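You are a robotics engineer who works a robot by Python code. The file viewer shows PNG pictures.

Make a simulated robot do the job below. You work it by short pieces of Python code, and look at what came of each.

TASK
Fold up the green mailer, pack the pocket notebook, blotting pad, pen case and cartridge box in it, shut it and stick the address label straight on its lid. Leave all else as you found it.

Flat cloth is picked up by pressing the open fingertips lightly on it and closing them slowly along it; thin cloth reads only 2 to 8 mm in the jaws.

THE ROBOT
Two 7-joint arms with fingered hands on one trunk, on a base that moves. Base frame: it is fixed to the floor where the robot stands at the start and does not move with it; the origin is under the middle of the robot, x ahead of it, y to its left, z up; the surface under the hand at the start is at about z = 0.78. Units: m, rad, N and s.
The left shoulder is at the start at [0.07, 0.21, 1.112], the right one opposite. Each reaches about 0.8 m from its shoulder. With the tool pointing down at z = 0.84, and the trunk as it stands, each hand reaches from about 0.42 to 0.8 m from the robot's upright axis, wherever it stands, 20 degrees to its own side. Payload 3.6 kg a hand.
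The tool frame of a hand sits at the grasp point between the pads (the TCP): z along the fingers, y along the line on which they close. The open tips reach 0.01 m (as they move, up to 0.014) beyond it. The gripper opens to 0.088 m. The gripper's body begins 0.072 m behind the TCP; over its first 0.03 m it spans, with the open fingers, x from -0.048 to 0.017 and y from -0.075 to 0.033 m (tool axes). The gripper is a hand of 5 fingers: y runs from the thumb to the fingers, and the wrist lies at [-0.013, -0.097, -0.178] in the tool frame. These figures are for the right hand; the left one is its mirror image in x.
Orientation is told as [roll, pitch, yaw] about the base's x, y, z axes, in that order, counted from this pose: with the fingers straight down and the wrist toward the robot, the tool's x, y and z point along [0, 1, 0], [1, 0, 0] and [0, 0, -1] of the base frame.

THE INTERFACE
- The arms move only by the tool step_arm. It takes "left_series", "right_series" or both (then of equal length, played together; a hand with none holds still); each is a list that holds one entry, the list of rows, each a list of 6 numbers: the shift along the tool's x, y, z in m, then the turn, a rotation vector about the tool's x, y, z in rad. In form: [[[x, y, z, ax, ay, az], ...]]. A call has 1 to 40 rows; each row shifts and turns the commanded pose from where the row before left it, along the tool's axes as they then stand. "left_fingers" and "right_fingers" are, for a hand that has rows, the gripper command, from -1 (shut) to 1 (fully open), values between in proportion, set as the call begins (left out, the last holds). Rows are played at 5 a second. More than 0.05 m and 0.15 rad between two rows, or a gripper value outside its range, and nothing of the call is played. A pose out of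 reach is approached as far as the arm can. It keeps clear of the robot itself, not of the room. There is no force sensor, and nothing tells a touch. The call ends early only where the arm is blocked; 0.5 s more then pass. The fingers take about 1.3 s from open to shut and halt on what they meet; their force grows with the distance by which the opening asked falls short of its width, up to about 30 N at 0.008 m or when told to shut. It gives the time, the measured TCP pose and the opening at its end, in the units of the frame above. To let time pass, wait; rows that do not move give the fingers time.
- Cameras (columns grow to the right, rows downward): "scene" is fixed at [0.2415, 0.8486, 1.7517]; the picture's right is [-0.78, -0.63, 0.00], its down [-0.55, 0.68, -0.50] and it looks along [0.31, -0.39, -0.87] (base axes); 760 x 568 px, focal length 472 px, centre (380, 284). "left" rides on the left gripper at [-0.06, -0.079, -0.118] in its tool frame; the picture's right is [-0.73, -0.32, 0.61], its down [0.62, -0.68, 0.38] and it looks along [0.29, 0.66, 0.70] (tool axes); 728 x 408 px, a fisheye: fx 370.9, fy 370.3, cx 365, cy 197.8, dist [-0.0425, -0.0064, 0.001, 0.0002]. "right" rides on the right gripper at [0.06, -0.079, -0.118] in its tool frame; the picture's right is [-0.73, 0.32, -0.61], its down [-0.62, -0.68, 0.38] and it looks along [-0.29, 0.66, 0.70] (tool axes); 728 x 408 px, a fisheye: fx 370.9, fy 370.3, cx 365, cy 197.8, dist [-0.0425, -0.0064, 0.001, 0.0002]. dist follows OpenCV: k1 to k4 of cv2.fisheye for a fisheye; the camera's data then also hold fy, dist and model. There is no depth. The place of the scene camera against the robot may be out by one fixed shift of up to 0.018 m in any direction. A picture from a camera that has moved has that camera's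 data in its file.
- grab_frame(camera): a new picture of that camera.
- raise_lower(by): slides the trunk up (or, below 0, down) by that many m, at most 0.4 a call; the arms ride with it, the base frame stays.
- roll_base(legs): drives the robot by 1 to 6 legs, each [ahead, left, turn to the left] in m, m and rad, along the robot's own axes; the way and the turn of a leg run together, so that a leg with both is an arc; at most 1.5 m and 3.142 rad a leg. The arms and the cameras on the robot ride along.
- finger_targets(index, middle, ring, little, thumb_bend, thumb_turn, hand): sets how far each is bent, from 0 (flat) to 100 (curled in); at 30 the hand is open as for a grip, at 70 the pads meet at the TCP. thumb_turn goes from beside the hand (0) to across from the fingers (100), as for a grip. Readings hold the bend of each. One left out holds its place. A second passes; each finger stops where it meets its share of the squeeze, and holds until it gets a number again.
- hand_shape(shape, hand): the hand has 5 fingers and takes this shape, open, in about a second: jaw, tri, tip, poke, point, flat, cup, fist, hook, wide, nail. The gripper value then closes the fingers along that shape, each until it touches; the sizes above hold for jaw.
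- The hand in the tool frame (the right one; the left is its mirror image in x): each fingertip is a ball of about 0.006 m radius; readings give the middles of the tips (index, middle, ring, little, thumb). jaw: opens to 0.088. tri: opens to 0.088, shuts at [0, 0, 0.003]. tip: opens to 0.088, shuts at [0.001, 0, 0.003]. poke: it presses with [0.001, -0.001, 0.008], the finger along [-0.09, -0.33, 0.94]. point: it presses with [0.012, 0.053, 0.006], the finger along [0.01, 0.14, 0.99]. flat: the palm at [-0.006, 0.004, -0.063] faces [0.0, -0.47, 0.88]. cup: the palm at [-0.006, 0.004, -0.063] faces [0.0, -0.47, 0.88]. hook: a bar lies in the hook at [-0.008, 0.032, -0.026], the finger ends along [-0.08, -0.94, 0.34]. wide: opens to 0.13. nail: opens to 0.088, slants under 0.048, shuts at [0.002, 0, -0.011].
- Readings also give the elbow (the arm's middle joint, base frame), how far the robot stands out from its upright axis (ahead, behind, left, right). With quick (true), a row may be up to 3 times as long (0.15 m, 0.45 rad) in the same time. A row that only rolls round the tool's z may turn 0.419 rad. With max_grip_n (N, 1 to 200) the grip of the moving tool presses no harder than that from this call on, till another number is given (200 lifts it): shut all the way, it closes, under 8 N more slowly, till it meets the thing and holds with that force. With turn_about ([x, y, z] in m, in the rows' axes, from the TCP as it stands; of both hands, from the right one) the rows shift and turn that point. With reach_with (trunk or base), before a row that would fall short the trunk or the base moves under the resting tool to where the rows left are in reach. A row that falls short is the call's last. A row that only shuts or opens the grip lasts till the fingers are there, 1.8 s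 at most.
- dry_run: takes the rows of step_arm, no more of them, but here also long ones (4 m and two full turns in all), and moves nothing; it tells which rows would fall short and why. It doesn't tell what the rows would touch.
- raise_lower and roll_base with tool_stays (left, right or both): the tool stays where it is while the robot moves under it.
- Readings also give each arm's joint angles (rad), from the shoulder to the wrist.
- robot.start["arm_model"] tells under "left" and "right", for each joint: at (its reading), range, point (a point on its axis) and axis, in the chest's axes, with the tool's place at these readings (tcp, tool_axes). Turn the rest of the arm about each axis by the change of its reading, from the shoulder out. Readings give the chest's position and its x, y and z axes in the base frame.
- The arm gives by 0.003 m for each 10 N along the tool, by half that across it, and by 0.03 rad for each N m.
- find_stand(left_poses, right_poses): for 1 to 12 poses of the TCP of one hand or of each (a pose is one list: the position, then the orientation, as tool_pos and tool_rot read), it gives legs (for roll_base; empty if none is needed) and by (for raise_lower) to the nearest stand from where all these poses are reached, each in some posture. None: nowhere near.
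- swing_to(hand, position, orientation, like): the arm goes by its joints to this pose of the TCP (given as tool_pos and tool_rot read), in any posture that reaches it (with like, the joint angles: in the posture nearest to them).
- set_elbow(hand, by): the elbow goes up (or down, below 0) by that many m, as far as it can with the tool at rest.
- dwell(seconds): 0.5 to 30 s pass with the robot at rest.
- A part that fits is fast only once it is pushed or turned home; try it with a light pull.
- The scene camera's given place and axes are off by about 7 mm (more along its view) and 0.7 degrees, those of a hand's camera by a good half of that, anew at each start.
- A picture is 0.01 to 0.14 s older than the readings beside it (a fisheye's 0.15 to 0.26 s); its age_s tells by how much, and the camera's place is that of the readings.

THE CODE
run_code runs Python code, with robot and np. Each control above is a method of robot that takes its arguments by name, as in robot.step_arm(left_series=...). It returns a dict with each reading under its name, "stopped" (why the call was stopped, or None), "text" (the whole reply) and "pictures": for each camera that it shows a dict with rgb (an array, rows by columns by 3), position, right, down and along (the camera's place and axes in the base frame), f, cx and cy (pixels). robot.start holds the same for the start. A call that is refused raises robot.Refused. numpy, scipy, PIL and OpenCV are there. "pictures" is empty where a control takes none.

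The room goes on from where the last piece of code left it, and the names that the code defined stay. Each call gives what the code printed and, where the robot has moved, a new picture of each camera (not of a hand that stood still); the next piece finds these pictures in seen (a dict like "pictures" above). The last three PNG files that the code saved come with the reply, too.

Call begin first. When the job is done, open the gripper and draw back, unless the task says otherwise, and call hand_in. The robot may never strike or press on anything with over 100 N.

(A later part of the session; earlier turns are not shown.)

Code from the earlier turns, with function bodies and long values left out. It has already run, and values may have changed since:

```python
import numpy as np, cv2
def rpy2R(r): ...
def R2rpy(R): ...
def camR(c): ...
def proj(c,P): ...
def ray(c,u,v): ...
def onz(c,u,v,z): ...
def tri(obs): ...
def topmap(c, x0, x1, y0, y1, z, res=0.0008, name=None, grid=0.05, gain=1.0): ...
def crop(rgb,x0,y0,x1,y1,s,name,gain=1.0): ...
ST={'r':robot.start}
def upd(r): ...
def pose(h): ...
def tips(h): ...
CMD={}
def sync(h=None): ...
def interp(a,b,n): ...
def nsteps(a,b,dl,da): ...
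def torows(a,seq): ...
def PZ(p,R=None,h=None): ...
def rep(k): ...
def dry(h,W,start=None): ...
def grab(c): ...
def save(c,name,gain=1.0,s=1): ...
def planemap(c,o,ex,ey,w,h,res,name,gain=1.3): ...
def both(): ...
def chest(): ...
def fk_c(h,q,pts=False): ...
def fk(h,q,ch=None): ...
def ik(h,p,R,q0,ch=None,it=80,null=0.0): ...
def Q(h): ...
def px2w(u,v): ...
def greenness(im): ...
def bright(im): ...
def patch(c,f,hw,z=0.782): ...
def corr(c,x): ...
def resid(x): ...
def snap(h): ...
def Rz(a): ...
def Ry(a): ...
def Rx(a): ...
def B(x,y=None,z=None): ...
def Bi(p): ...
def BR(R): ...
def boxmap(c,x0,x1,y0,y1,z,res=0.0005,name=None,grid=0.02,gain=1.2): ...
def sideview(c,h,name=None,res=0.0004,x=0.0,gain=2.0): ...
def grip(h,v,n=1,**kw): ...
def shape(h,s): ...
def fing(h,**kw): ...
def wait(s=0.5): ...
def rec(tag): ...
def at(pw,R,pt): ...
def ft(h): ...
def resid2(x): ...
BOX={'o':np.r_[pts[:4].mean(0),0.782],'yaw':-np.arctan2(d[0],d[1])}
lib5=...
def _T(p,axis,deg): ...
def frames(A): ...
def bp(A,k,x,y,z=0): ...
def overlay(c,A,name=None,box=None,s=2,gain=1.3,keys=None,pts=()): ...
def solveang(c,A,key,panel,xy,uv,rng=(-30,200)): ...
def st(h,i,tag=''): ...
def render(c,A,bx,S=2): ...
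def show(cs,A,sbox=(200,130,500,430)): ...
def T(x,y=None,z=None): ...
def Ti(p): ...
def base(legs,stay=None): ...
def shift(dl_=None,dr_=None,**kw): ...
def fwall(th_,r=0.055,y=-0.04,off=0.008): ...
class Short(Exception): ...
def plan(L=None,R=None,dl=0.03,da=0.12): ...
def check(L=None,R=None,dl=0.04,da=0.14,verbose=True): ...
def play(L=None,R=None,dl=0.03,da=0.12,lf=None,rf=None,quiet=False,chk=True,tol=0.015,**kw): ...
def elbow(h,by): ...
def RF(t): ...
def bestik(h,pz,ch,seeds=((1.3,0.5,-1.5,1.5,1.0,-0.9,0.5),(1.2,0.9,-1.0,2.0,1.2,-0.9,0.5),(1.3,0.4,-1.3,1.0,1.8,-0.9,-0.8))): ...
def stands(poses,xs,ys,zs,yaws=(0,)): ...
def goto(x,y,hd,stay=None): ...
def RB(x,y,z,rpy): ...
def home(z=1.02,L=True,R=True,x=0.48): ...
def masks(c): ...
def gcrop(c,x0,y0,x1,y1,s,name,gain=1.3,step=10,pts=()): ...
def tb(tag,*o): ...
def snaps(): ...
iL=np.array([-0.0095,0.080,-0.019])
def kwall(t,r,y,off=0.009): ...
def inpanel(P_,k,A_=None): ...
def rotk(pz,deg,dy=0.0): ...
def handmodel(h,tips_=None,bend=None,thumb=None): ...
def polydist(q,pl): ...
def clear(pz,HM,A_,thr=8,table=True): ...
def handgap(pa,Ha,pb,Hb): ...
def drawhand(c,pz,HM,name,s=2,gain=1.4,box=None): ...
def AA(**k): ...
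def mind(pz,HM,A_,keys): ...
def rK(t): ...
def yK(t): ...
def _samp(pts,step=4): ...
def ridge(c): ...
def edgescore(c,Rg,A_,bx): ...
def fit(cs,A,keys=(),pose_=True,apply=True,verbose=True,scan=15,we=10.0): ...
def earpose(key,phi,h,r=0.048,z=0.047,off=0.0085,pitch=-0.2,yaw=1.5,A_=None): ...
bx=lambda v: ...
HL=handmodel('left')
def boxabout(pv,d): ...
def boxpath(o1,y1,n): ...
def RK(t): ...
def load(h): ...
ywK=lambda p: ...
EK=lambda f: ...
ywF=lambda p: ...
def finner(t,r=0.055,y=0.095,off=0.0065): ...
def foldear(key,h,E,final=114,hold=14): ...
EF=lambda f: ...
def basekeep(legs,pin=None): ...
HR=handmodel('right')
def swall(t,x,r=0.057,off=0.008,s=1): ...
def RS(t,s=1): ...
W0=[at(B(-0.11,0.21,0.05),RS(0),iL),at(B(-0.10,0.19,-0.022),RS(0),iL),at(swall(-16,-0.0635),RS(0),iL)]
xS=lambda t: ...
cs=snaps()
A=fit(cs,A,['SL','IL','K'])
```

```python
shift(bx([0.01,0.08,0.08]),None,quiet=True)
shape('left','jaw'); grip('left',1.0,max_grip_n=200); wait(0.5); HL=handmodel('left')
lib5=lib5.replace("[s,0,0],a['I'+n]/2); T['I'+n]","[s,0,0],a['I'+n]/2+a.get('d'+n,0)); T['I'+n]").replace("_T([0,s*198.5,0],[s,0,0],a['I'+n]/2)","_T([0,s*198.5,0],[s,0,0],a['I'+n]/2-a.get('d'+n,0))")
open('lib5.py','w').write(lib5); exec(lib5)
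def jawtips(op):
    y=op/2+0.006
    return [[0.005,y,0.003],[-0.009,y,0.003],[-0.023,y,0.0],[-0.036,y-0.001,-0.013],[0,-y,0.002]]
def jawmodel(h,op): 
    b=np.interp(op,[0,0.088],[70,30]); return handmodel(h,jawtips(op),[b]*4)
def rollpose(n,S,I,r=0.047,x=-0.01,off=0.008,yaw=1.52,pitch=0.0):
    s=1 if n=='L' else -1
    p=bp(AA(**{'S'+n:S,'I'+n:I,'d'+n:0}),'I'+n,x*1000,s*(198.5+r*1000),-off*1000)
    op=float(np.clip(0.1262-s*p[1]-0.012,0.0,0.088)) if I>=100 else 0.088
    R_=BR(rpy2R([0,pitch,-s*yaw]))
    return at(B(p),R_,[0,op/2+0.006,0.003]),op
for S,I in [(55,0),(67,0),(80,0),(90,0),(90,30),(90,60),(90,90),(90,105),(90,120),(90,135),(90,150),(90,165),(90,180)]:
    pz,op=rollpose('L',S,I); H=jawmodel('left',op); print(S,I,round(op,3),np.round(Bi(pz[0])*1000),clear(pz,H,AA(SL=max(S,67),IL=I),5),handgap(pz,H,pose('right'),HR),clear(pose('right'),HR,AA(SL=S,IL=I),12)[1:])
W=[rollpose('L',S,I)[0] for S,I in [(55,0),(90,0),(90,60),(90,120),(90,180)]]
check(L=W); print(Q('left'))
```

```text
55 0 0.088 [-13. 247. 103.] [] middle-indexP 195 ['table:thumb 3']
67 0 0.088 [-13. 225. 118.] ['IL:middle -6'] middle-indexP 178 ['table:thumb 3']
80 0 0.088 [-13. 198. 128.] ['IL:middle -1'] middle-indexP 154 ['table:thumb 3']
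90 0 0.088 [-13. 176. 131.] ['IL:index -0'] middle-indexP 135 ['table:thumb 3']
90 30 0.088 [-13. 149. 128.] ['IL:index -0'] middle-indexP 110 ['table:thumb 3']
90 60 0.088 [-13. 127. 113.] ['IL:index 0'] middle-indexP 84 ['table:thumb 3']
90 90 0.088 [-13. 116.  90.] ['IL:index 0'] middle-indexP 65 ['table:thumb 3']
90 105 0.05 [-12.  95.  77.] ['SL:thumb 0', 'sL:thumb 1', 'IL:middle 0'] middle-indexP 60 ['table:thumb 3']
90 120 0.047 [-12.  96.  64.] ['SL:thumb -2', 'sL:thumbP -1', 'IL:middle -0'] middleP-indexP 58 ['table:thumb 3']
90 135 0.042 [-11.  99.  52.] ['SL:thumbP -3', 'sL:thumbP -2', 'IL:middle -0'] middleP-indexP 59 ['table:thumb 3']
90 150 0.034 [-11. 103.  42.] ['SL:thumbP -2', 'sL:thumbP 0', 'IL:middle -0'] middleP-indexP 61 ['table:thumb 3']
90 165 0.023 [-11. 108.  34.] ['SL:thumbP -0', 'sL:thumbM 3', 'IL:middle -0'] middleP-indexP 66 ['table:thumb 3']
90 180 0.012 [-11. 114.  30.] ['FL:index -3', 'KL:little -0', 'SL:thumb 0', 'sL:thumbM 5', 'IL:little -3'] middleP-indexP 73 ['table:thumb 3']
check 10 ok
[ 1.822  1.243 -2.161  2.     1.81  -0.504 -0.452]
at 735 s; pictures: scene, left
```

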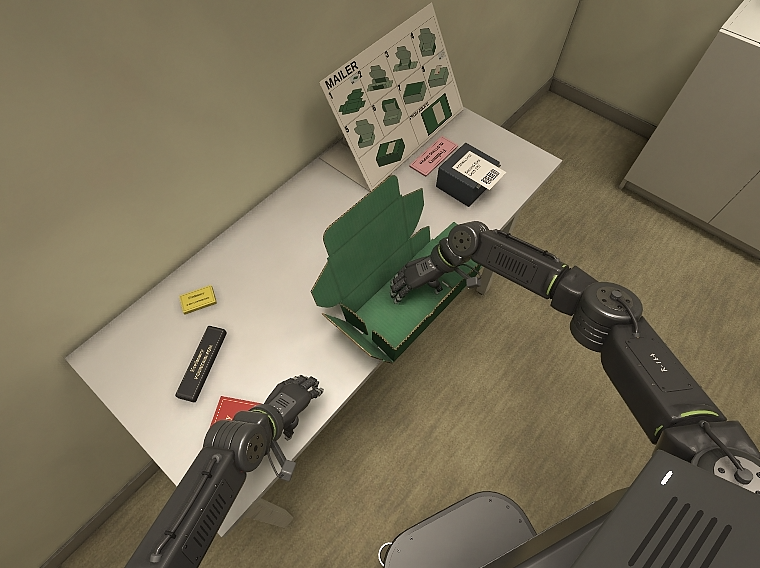

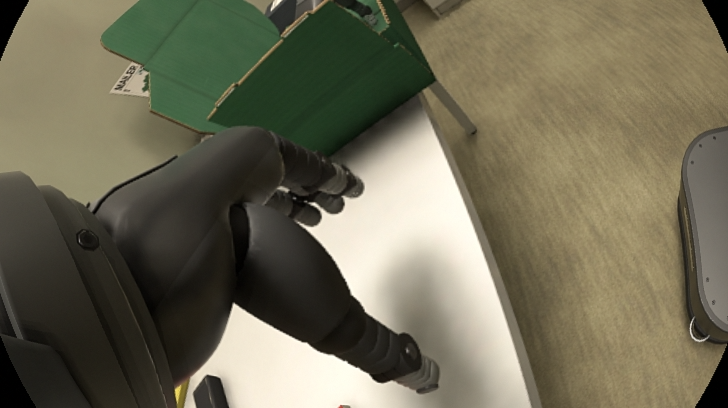

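```python
play(L=[rollpose('L',50,0)[0]],dl=0.025)
play(L=[rollpose('L',S,I)[0] for S,I in [(60,0),(70,0),(80,0),(90,0),(90,15),(90,30),(90,45)]],dl=0.008); print(load('left'))
cs=snaps(); A.update(SL=90,IL=42); A=fit(cs,A,['SL','IL','K']); overlay(cs[2],A,'a.png',None,1.7)
play(L=[rollpose('L',90,I)[0] for I in (60,75,90)],dl=0.008); print(load('left'))
cs=snaps(); A.update(SL=90,IL=88); A=fit(cs,A,['SL','IL','K','F']); overlay(cs[2],A,'b.png',None,1.7); overlay(cs[1],A,'c.png',None,1.7)
```

```text
left pos [0.5098 0.686  0.88  ] rpy [ 0.005  0.001 -1.591] err [-0.3 -0.1  2.2] mm [ 0.001 -0.005  0.002] w 0.0875 q [ 1.78  0.94 -2.05  1.79  1.94 -0.65 -0.52]
left pos [0.5008 0.5663 0.9058] rpy [ 0.007 -0.001 -1.591] err [-0.7 -1.5  1.5] mm [-0.001 -0.007  0.002] w 0.0865 q [ 1.79  0.59 -2.01  1.6   1.95 -0.63 -0.32]
(array([-0.7, -1.5,  1.5]), array([-1., -7.,  2.]))
box [ 0.5041  0.4296 -0.0709] {'SL': 93.8, 'IL': 35.6, 'K': 79.6}
left pos [0.5001 0.5442 0.8736] rpy [ 0.006 -0.003 -1.593] err [ 0.4 -1.6  1.8] mm [-0.003 -0.006 -0.002] w 0.0865 q [ 1.71  0.52 -2.01  1.52  1.92 -0.58 -0.32]
(array([ 0.4, -1.6,  1.8]), array([-3., -6., -2.]))
box [ 0.5041  0.4303 -0.0691] {'SL': 90.4, 'IL': 87.6, 'K': 80.3, 'F': 89.3}
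at 748 s; pictures: scene, left, a.png, b.png, c.png
```

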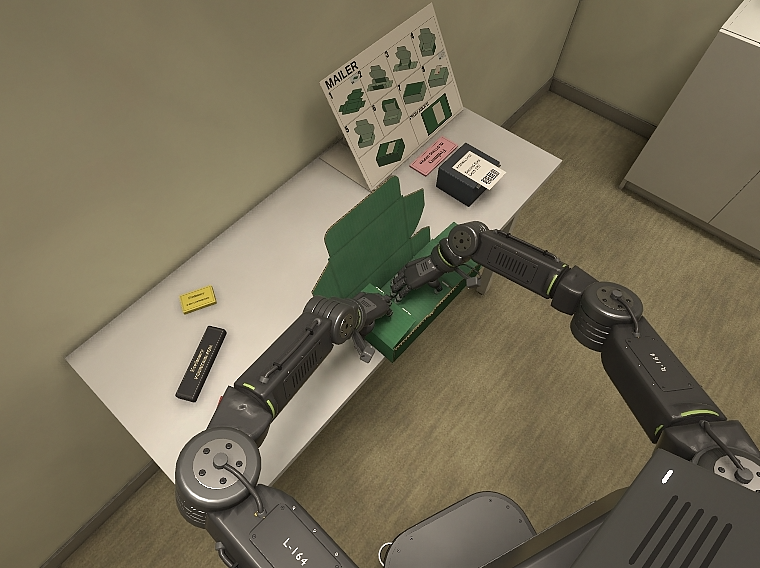

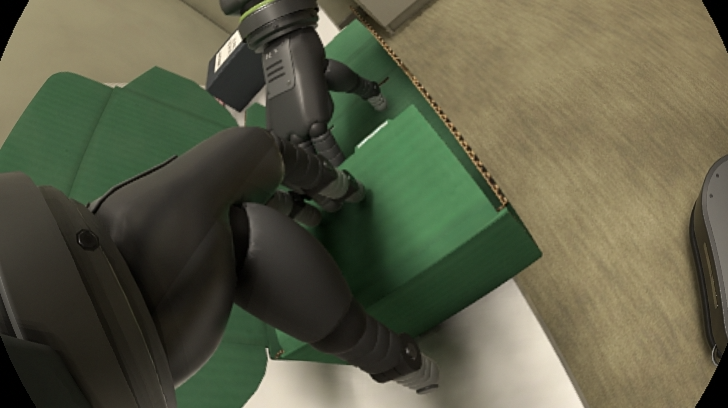

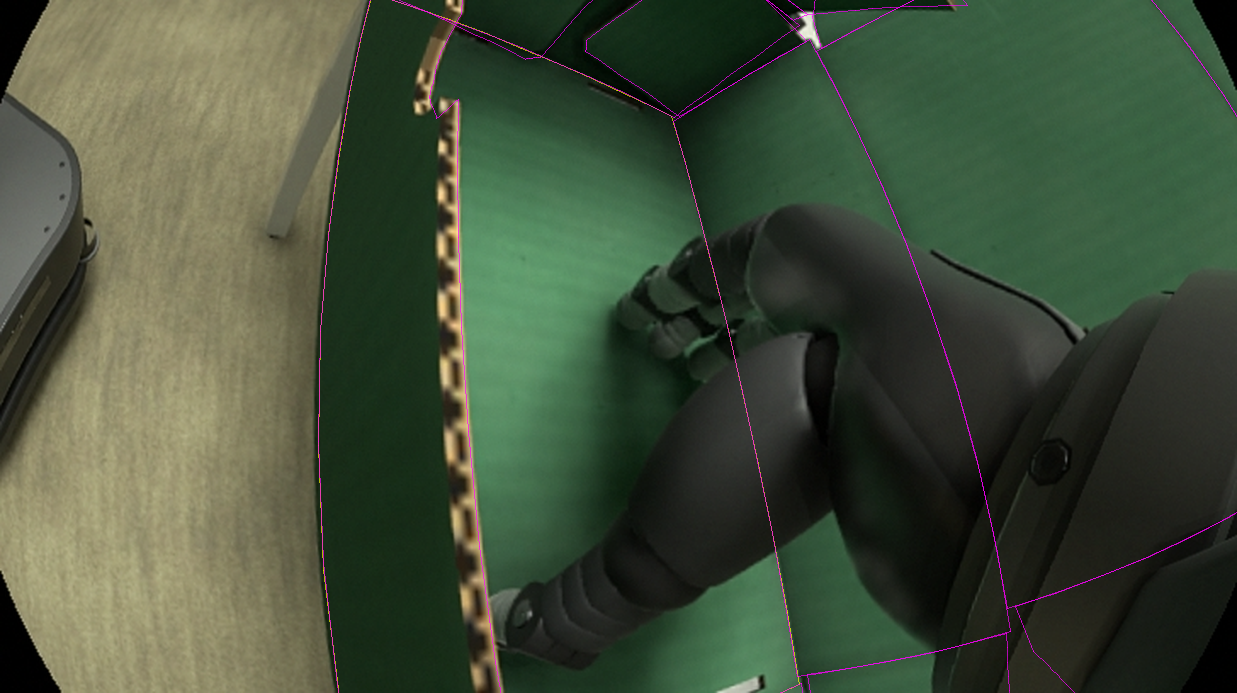

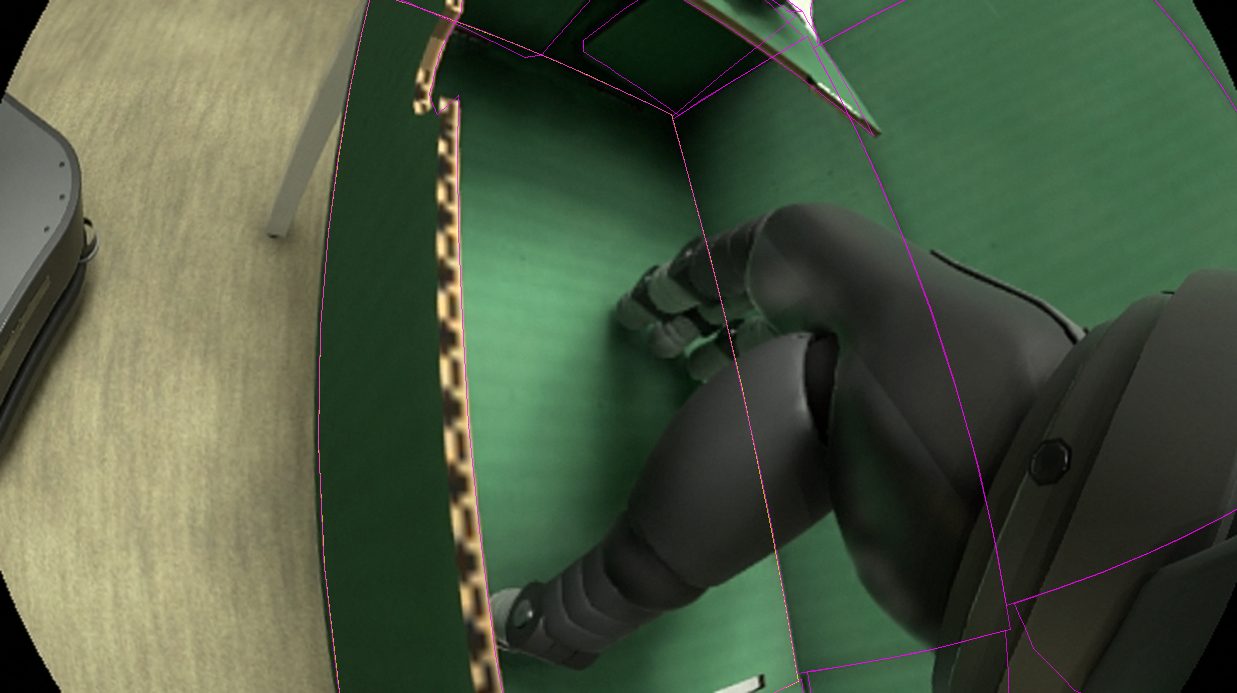

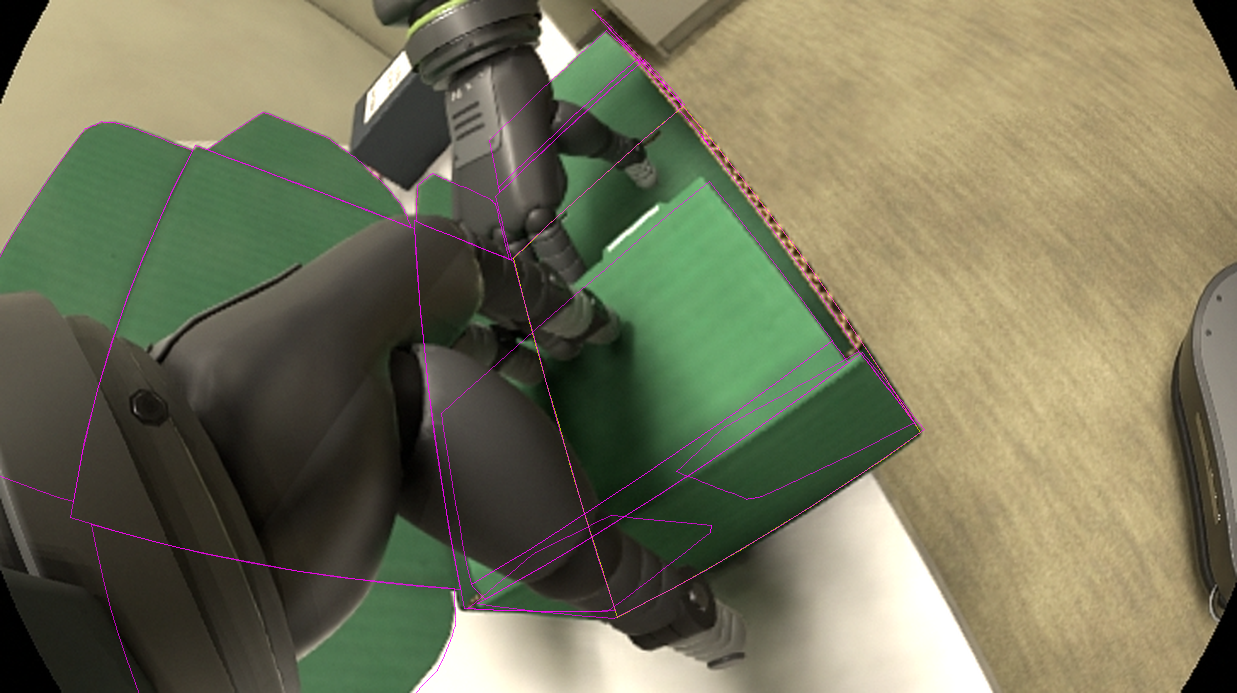

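```python
def gval(op): return float(np.clip(op/0.044-1,-1,1))
def rollstep(h,n,I,extra=0.003,r=0.047,x=-0.01,n_=3,**kw):
    s=1 if n=='L' else -1
    p=bp(AA(**{'S'+n:90,'I'+n:I,'d'+n:max(0,min(20,(180-I)/3))}),'I'+n,x*1000,s*(198.5+r*1000),-8)
    op=float(np.clip(0.1262+extra-s*p[1]-0.012,0.0,0.088))
    pz=at(B(p),BR(rpy2R([0,-0.06,-s*1.52])),[0,op/2+0.006,0.003])
    d=max(np.linalg.norm(pz[0]-CMD[h][0])/n_,0.001)
    play(**{h[0].upper():pz,h[0]+'f':gval(op)},dl=d*1.01,quiet=True,**kw)
    t=Bi(tips(h))*1000; print(I,'op',round(op,3),ST['r'][h+'_grip_width'],'idx',np.round(t[0]),'mid',np.round(t[1]),'thumb',np.round(t[4]),load(h))
rollstep('left','L',92,extra=0.008)
for I in (105,120): rollstep('left','L',I)
cs=snaps(); A.update(SL=90,IL=120,dL=10); A=fit(cs,A,['SL','IL','dL','K']); overlay(cs[1],A,'a.png',None,1.7)
for I in (135,150): rollstep('left','L',I)
cs=snaps(); A.update(SL=90,IL=150,dL=10); A=fit(cs,A,['SL','IL','dL','K']); overlay(cs[2],A,'b.png',None,1.7); overlay(cs[1],A,'c.png',None,1.7)
```

```text
92 op 0.058 0.0557 idx [-15.  64.  84.] mid [-1. 64. 85.] thumb [-14. 130.  80.] (array([-0.2, -1.1,  1.2]), array([-5., -7., -3.]))
105 op 0.054 0.0538 idx [-15.  63.  74.] mid [-1. 65. 73.] thumb [-13. 129.  69.] (array([ 0.2, -0.7,  1.3]), array([-5., -8., -3.]))
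120 op 0.051 0.0516 idx [-15.  65.  59.] mid [-2. 63. 59.] thumb [-14. 129.  55.] (array([-0.6, -1.4,  0.2]), array([-5., -8., -3.]))
box [ 0.5044  0.43   -0.0729] {'SL': 110.2, 'IL': 93.4, 'dL': 10.8, 'K': 81.8}
135 op 0.045 0.0457 idx [-16.  68.  50.] mid [-1. 70. 49.] thumb [-13. 128.  46.] (array([-0.3, -2.6,  1.5]), array([-5., -8.,  3.]))
150 op 0.037 0.0337 idx [-16.  81.  39.] mid [-2. 81. 39.] thumb [-12. 123.  38.] (array([-0.4, -0.8,  1.1]), array([-0., -7.,  0.]))
box [ 0.5041  0.4293 -0.069 ] {'SL': 84.0, 'IL': 145.5, 'dL': 6.4, 'K': 83.0}
at 761 s; pictures: scene, left, a.png, b.png, c.png
```

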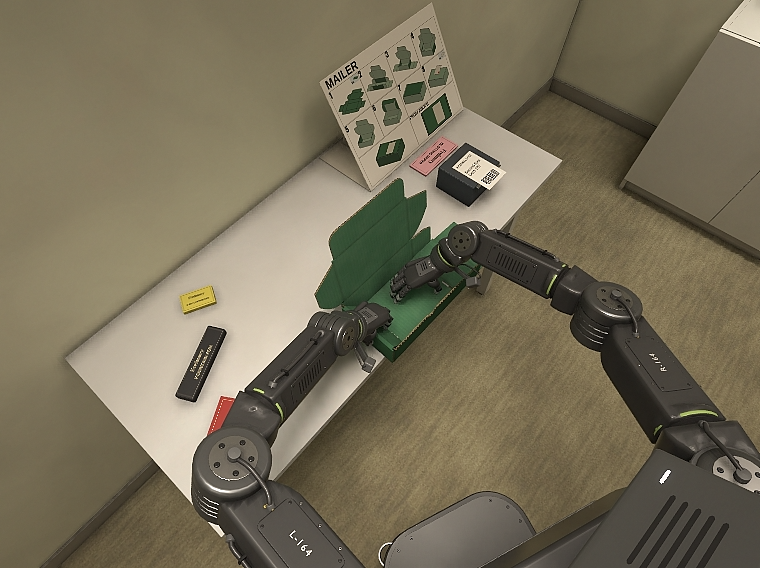

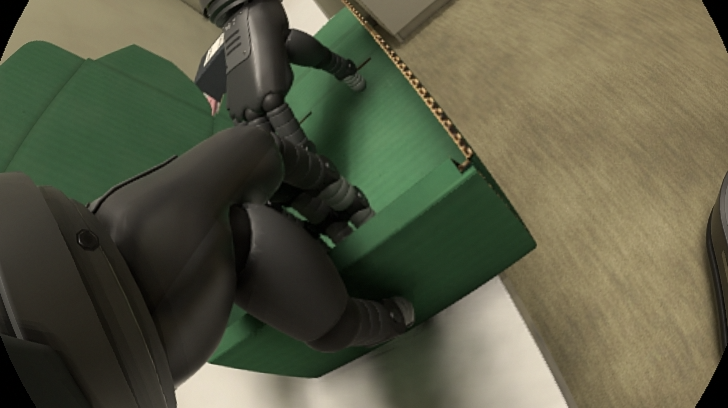

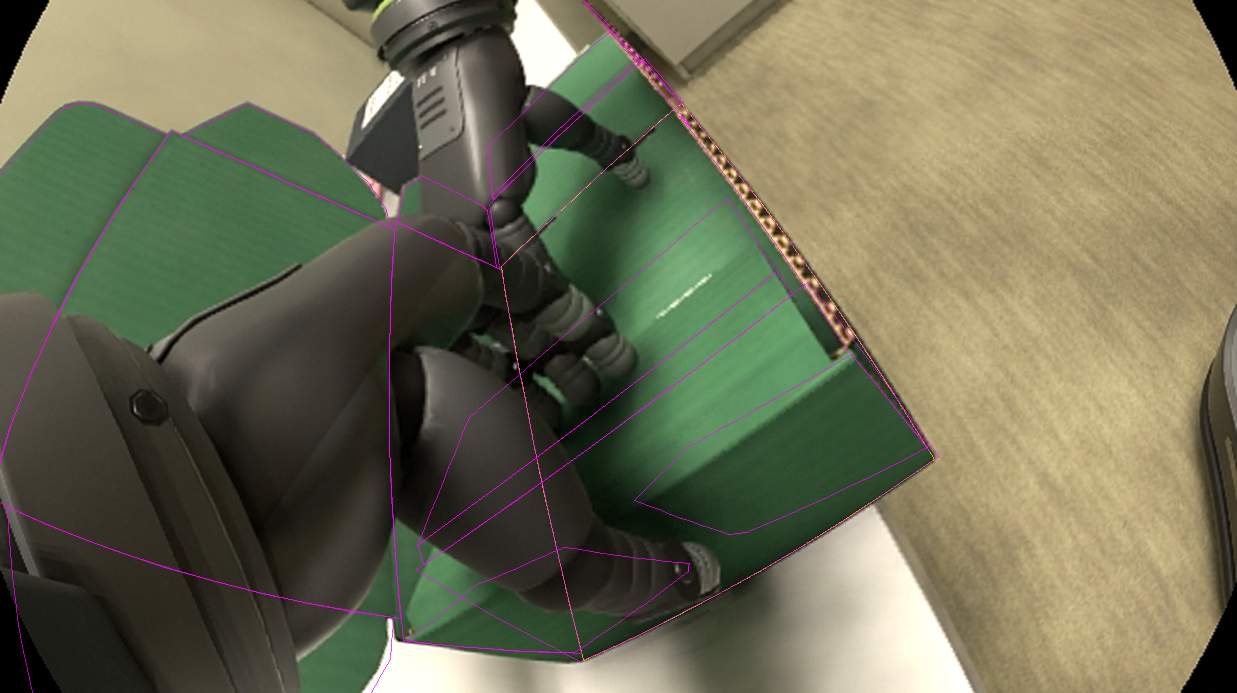

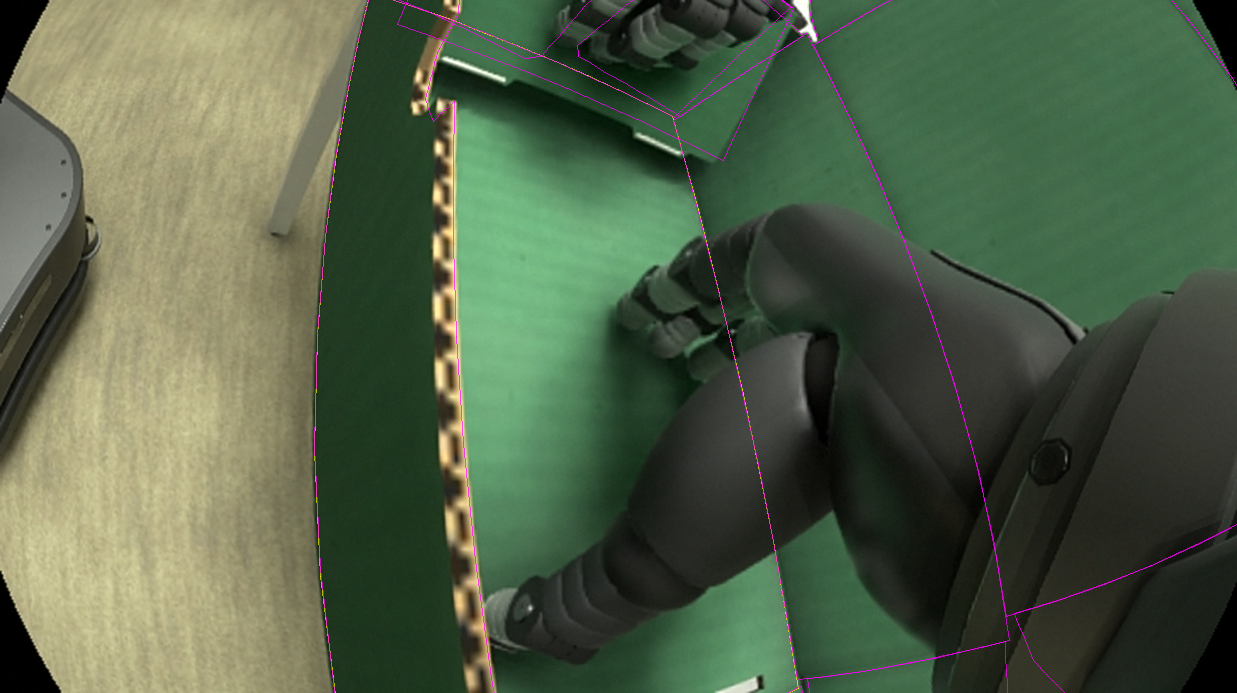

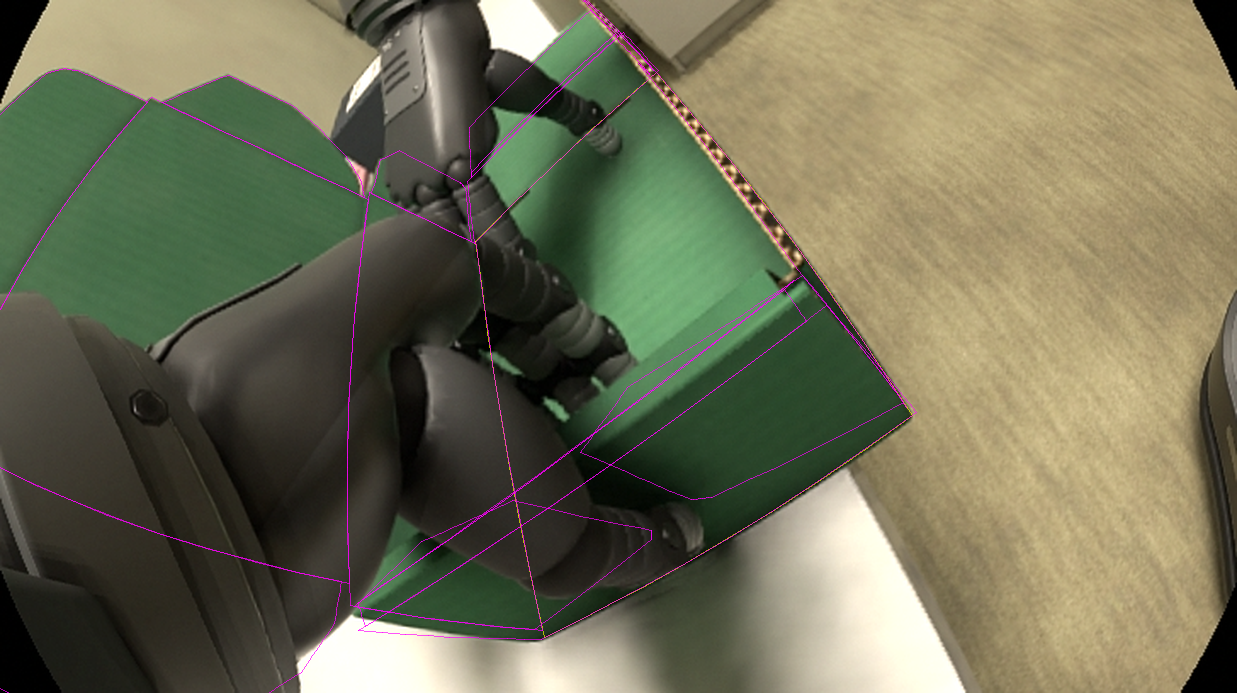

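```python
import inspect,glob,os
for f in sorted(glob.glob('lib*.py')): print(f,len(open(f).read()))
txt=''.join('##### %s\n%s\n'%(f,open(f).read()) for f in sorted(glob.glob('lib*.py')) if f not in('lib8.py','lib9.py'))
print(len(txt))
open('all.txt','w').write(txt)
print(os.path.abspath('all.txt'))
print(txt[:7000])
```

```text
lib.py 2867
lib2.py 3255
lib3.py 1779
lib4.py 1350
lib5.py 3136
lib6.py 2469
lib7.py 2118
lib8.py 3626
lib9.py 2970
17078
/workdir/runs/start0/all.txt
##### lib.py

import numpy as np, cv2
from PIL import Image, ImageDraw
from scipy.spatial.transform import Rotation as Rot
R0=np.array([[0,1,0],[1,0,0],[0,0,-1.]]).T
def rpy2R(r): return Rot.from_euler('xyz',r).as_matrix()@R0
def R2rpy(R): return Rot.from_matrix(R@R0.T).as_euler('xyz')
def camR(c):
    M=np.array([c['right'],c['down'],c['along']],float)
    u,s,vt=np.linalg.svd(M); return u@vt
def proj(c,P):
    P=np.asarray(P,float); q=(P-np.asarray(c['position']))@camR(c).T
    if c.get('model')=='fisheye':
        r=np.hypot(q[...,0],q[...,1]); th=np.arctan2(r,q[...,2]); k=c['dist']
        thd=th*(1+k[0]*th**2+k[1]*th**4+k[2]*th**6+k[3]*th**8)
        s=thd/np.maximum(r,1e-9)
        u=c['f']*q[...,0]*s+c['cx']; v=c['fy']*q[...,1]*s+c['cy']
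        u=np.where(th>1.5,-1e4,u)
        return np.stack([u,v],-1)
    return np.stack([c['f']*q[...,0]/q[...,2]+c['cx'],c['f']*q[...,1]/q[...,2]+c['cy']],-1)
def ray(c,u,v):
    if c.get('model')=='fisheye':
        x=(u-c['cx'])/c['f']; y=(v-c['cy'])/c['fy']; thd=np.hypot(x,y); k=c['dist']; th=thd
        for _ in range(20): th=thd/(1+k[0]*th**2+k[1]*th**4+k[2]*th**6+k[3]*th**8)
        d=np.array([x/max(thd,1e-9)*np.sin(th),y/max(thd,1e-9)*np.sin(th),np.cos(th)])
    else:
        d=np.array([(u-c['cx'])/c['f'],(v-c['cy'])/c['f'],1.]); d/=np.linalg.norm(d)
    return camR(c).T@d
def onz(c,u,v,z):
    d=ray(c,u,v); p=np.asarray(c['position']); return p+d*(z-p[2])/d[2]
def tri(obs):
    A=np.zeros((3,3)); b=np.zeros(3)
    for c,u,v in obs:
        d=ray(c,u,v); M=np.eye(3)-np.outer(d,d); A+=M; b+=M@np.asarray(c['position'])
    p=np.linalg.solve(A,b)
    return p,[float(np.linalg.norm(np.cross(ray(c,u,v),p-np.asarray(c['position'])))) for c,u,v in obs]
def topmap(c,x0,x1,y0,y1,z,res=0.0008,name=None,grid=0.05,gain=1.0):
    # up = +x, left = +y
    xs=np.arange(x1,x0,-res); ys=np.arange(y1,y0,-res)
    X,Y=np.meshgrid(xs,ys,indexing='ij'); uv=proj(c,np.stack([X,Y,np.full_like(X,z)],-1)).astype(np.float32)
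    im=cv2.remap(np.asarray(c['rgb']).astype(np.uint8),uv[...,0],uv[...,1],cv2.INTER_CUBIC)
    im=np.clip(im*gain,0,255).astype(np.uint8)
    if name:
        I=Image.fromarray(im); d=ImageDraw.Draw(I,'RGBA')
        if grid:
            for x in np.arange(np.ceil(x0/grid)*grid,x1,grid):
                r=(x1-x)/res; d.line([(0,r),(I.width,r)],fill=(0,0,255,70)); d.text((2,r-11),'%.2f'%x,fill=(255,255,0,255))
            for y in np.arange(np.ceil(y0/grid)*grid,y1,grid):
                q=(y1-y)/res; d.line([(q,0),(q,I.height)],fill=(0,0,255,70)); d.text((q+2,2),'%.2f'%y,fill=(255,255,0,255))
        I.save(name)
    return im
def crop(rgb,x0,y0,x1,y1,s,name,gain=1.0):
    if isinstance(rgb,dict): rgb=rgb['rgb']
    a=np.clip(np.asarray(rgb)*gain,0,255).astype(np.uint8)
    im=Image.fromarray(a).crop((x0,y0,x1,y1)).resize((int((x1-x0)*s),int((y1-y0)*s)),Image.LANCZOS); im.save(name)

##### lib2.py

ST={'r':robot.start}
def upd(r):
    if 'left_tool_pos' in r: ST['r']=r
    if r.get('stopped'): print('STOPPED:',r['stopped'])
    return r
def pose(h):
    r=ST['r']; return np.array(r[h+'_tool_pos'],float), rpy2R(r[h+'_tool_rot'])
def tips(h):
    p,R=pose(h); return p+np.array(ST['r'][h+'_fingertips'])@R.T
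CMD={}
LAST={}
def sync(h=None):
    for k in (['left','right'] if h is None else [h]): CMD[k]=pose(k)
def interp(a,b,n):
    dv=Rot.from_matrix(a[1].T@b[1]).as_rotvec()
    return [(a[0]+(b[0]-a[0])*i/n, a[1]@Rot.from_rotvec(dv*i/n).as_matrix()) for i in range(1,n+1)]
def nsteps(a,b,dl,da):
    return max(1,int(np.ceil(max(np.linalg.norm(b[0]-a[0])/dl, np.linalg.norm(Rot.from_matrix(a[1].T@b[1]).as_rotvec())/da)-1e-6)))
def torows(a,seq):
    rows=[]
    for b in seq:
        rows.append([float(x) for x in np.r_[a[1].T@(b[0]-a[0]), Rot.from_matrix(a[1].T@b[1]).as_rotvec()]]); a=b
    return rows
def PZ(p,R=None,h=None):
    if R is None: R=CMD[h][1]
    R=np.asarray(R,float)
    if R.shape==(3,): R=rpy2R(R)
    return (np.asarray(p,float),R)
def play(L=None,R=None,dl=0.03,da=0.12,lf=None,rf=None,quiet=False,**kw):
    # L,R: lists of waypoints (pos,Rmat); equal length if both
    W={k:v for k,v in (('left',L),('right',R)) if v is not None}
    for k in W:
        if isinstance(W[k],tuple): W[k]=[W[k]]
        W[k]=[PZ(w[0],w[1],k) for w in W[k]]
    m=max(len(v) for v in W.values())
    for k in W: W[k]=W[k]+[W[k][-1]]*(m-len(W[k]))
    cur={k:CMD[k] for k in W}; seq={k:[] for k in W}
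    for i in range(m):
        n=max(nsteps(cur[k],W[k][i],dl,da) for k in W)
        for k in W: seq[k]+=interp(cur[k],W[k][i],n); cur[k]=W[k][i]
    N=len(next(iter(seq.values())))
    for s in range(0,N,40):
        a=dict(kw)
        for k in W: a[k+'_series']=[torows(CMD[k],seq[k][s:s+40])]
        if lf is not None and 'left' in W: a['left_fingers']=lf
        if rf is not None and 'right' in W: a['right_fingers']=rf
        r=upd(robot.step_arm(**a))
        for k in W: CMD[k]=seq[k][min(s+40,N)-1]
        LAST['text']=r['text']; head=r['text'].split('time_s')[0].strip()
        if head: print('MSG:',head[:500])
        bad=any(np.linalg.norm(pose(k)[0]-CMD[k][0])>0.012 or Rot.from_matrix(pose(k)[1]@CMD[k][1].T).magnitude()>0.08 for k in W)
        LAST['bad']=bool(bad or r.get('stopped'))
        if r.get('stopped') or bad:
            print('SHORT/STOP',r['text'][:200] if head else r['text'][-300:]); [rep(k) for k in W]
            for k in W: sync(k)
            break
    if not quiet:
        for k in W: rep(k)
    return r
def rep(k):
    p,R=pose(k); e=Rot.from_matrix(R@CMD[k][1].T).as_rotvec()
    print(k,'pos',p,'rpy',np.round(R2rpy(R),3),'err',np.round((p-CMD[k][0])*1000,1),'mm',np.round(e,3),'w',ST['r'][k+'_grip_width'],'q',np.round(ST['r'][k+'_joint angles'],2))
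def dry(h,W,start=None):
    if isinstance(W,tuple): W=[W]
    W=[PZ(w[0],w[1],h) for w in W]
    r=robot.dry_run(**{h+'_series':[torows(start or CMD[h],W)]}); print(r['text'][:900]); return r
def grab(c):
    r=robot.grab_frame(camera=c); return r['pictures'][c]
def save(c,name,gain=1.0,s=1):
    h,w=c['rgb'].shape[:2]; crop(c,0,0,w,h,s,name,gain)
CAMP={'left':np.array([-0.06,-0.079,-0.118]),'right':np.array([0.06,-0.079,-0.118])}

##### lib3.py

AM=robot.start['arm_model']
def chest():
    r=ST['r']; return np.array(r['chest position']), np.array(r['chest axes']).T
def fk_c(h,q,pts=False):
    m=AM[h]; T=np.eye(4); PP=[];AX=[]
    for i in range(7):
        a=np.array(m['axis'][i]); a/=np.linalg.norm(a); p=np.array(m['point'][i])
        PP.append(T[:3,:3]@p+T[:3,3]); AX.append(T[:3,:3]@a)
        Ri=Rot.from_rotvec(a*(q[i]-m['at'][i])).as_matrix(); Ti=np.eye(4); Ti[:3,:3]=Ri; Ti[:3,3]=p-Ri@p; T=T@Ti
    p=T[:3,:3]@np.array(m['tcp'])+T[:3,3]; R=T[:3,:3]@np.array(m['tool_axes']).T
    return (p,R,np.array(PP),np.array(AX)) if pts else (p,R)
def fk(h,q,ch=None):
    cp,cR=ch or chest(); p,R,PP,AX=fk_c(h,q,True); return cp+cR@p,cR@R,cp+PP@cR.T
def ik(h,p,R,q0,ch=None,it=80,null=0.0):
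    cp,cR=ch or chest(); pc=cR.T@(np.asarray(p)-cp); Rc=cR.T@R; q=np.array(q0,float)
at 761 s; pictures: none, as the robot has not moved
```

```python
A['SL']=90;A['IL']=150;A['dL']=10
cs=snaps()
save(cs[0],'a.png',1.2,1.6); save(cs[1],'b.png',1.3,1.7); save(cs[2],'c.png',1.3,1.7)
print(A,BOX); rep('left'); rep('right'); print(np.round(Bi(tips('left'))*1000)); print(ST['r'].keys())
```

```text
{'F': np.float64(89.33), 'K': np.float64(82.97), 'FL': np.float64(98.75), 'FR': 0, 'KL': np.float64(93.86), 'KR': 0, 'SL': 90, 'SR': 0, 'IL': 150, 'IR': 0, 'lid': np.float64(-0.39), 'WL': np.float64(10.5), 'WR': 0, 'T': 0, 'dL': 10} {'o': array([0.5041, 0.4293, 0.782 ]), 'yaw': np.float64(-0.06895465441980105)}
left pos [0.5001 0.5339 0.8222] rpy [ 0.008 -0.063 -1.593] err [-0.7 -1.4  0.9] mm [-0.003 -0.008  0.   ] w 0.0342 q [ 1.6   0.48 -2.02  1.45  1.92 -0.45 -0.4 ]
right pos [0.4982 0.3887 0.7908] rpy [-0.003 -0.021  0.906] err [ 0.4 -1.6  5.8] mm [-0.001 -0.003 -0.005] w 0.0748 q [ 1.23  0.38 -1.38  0.83  1.9  -1.04 -1.14]
[[-15.  81.  39.]
 [ -1.  81.  39.]
 [ 14.  83.  41.]
 [ 25.  87.  52.]
 [-12. 127.  37.]]
dict_keys(['stopped', 'text', 'time_s', 'left_tool_pos', 'left_tool_rot', 'left_grip_width', 'left_shape', 'left_bend', 'left_fingertips', 'left_joint angles', 'left_elbow', 'right_tool_pos', 'right_tool_rot', 'right_grip_width', 'right_shape', 'right_bend', 'right_fingertips', 'right_joint angles', 'right_elbow', 'trunk travel left (down, up)', 'robot x, y, heading', 'stands out', 'chest position', 'chest axes', 'pictures'])
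at 763 s; pictures: scene, a.png, b.png, c.png
```

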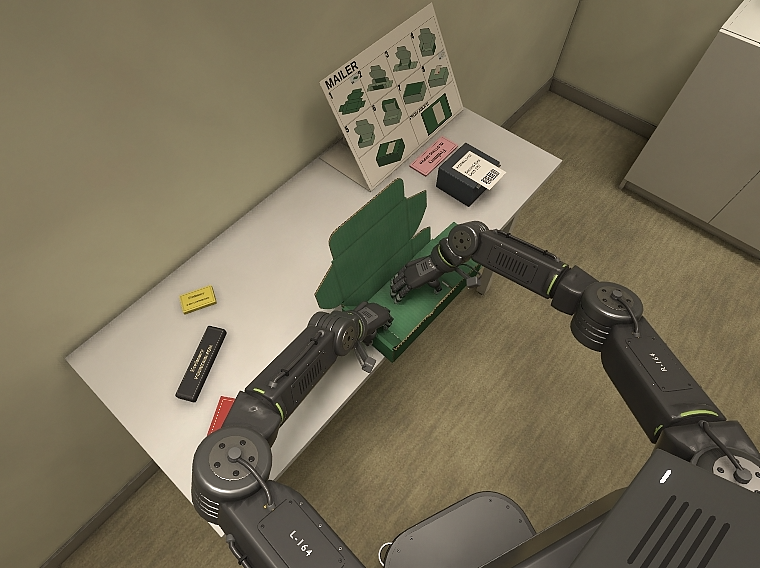

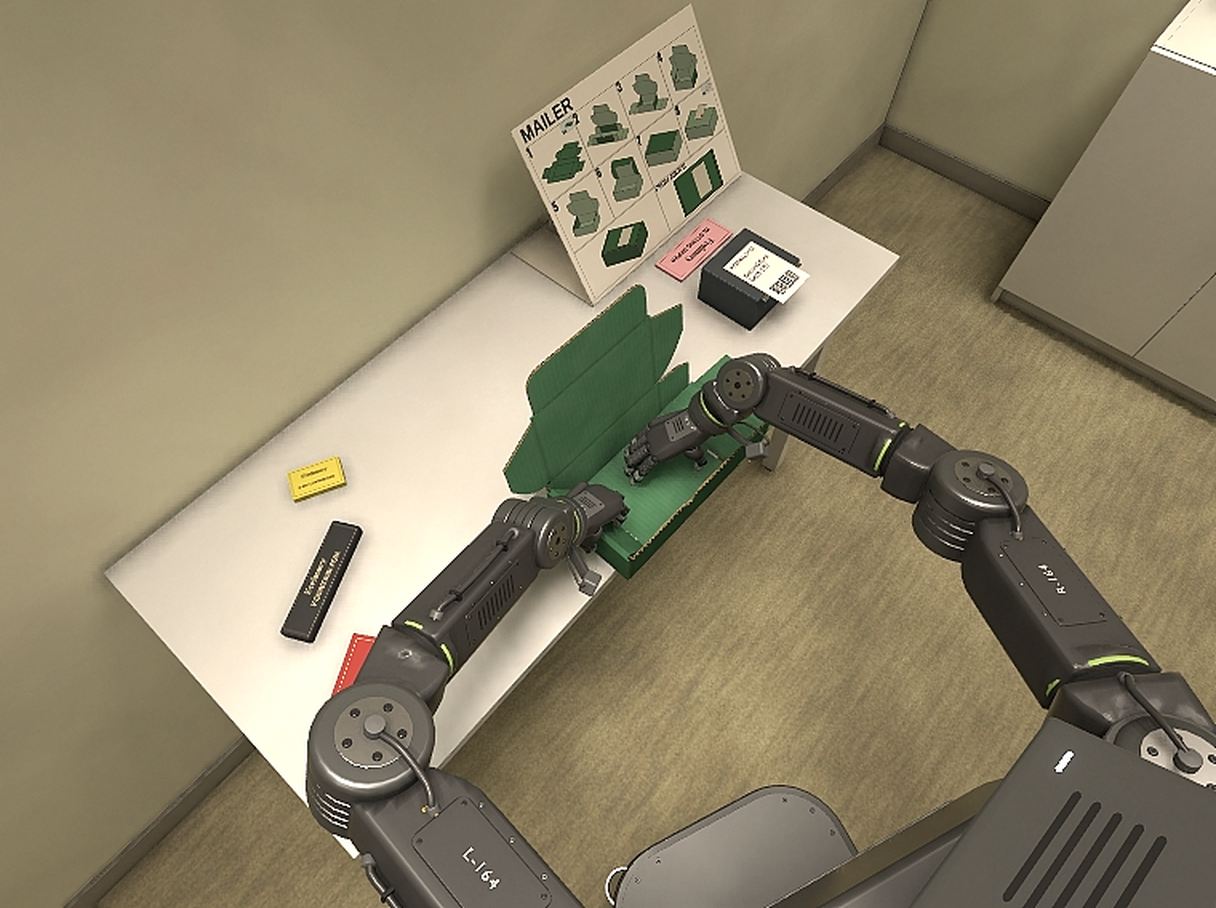

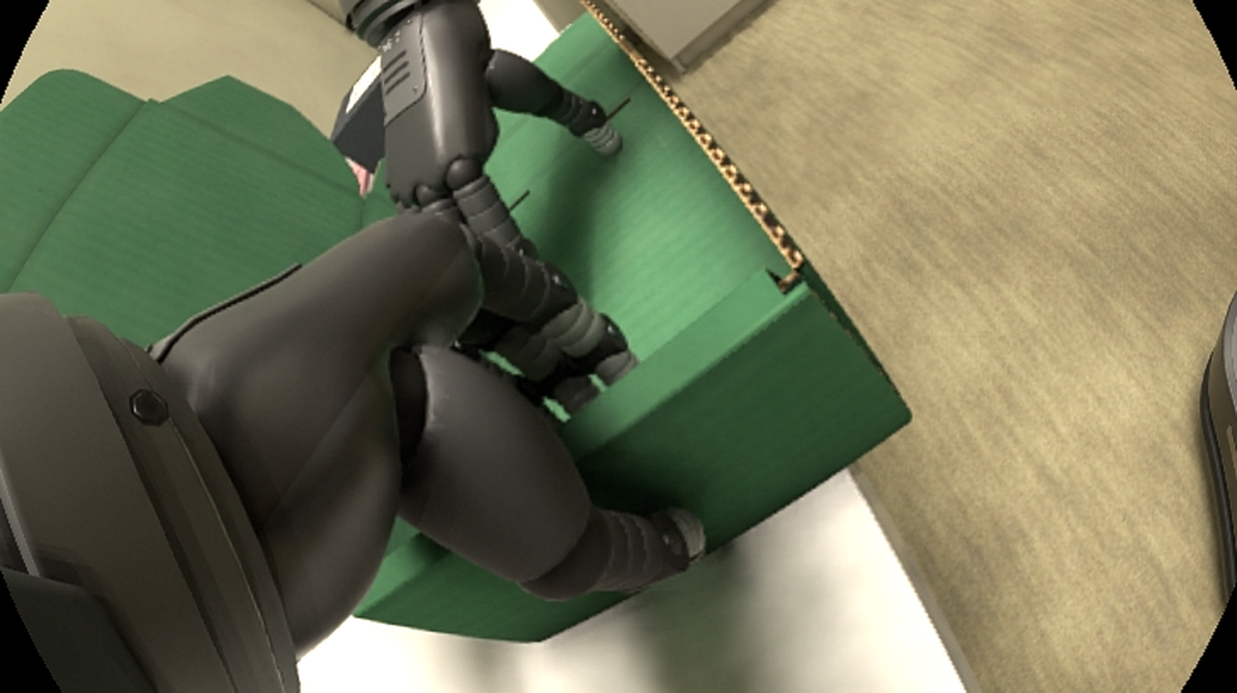

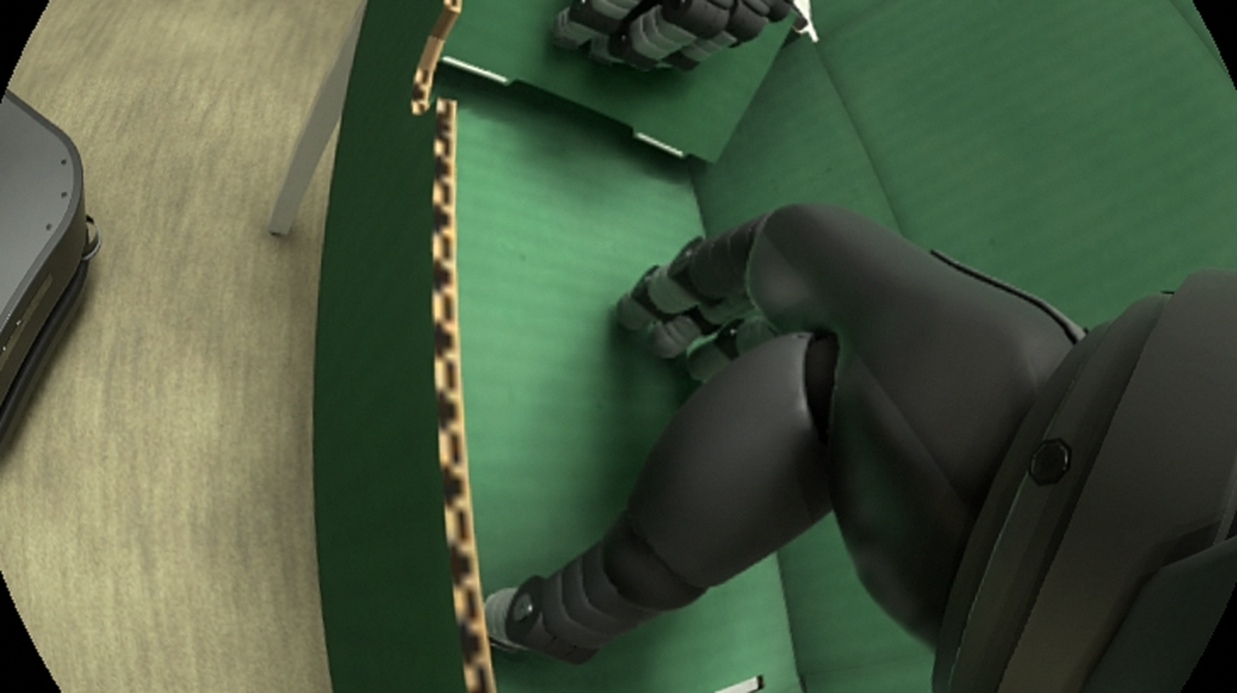

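```python
rollstep('left','L',160,extra=0.002)
rollstep('left','L',168,extra=0.001)
cs=snaps()
save(cs[1],'b.png',1.3,1.7); crop(cs[2],220,0,520,160,4,'c.png',1.6); print(load('right'))
```

```text
160 op 0.029 0.0275 idx [-15.  87.  35.] mid [-0. 86. 35.] thumb [-11. 125.  34.] (array([ 0.2, -2. ,  2.9]), array([-1., -8., -2.]))
168 op 0.022 0.022 idx [-14.  93.  31.] mid [ 1. 93. 32.] thumb [-11. 123.  30.] (array([ 0.9, -2. ,  1.7]), array([ -1., -10.,  -1.]))
(array([ 0.3, -1.8,  5.8]), array([ 1., -6., -4.]))
at 769 s; pictures: scene, left, b.png, c.png
```

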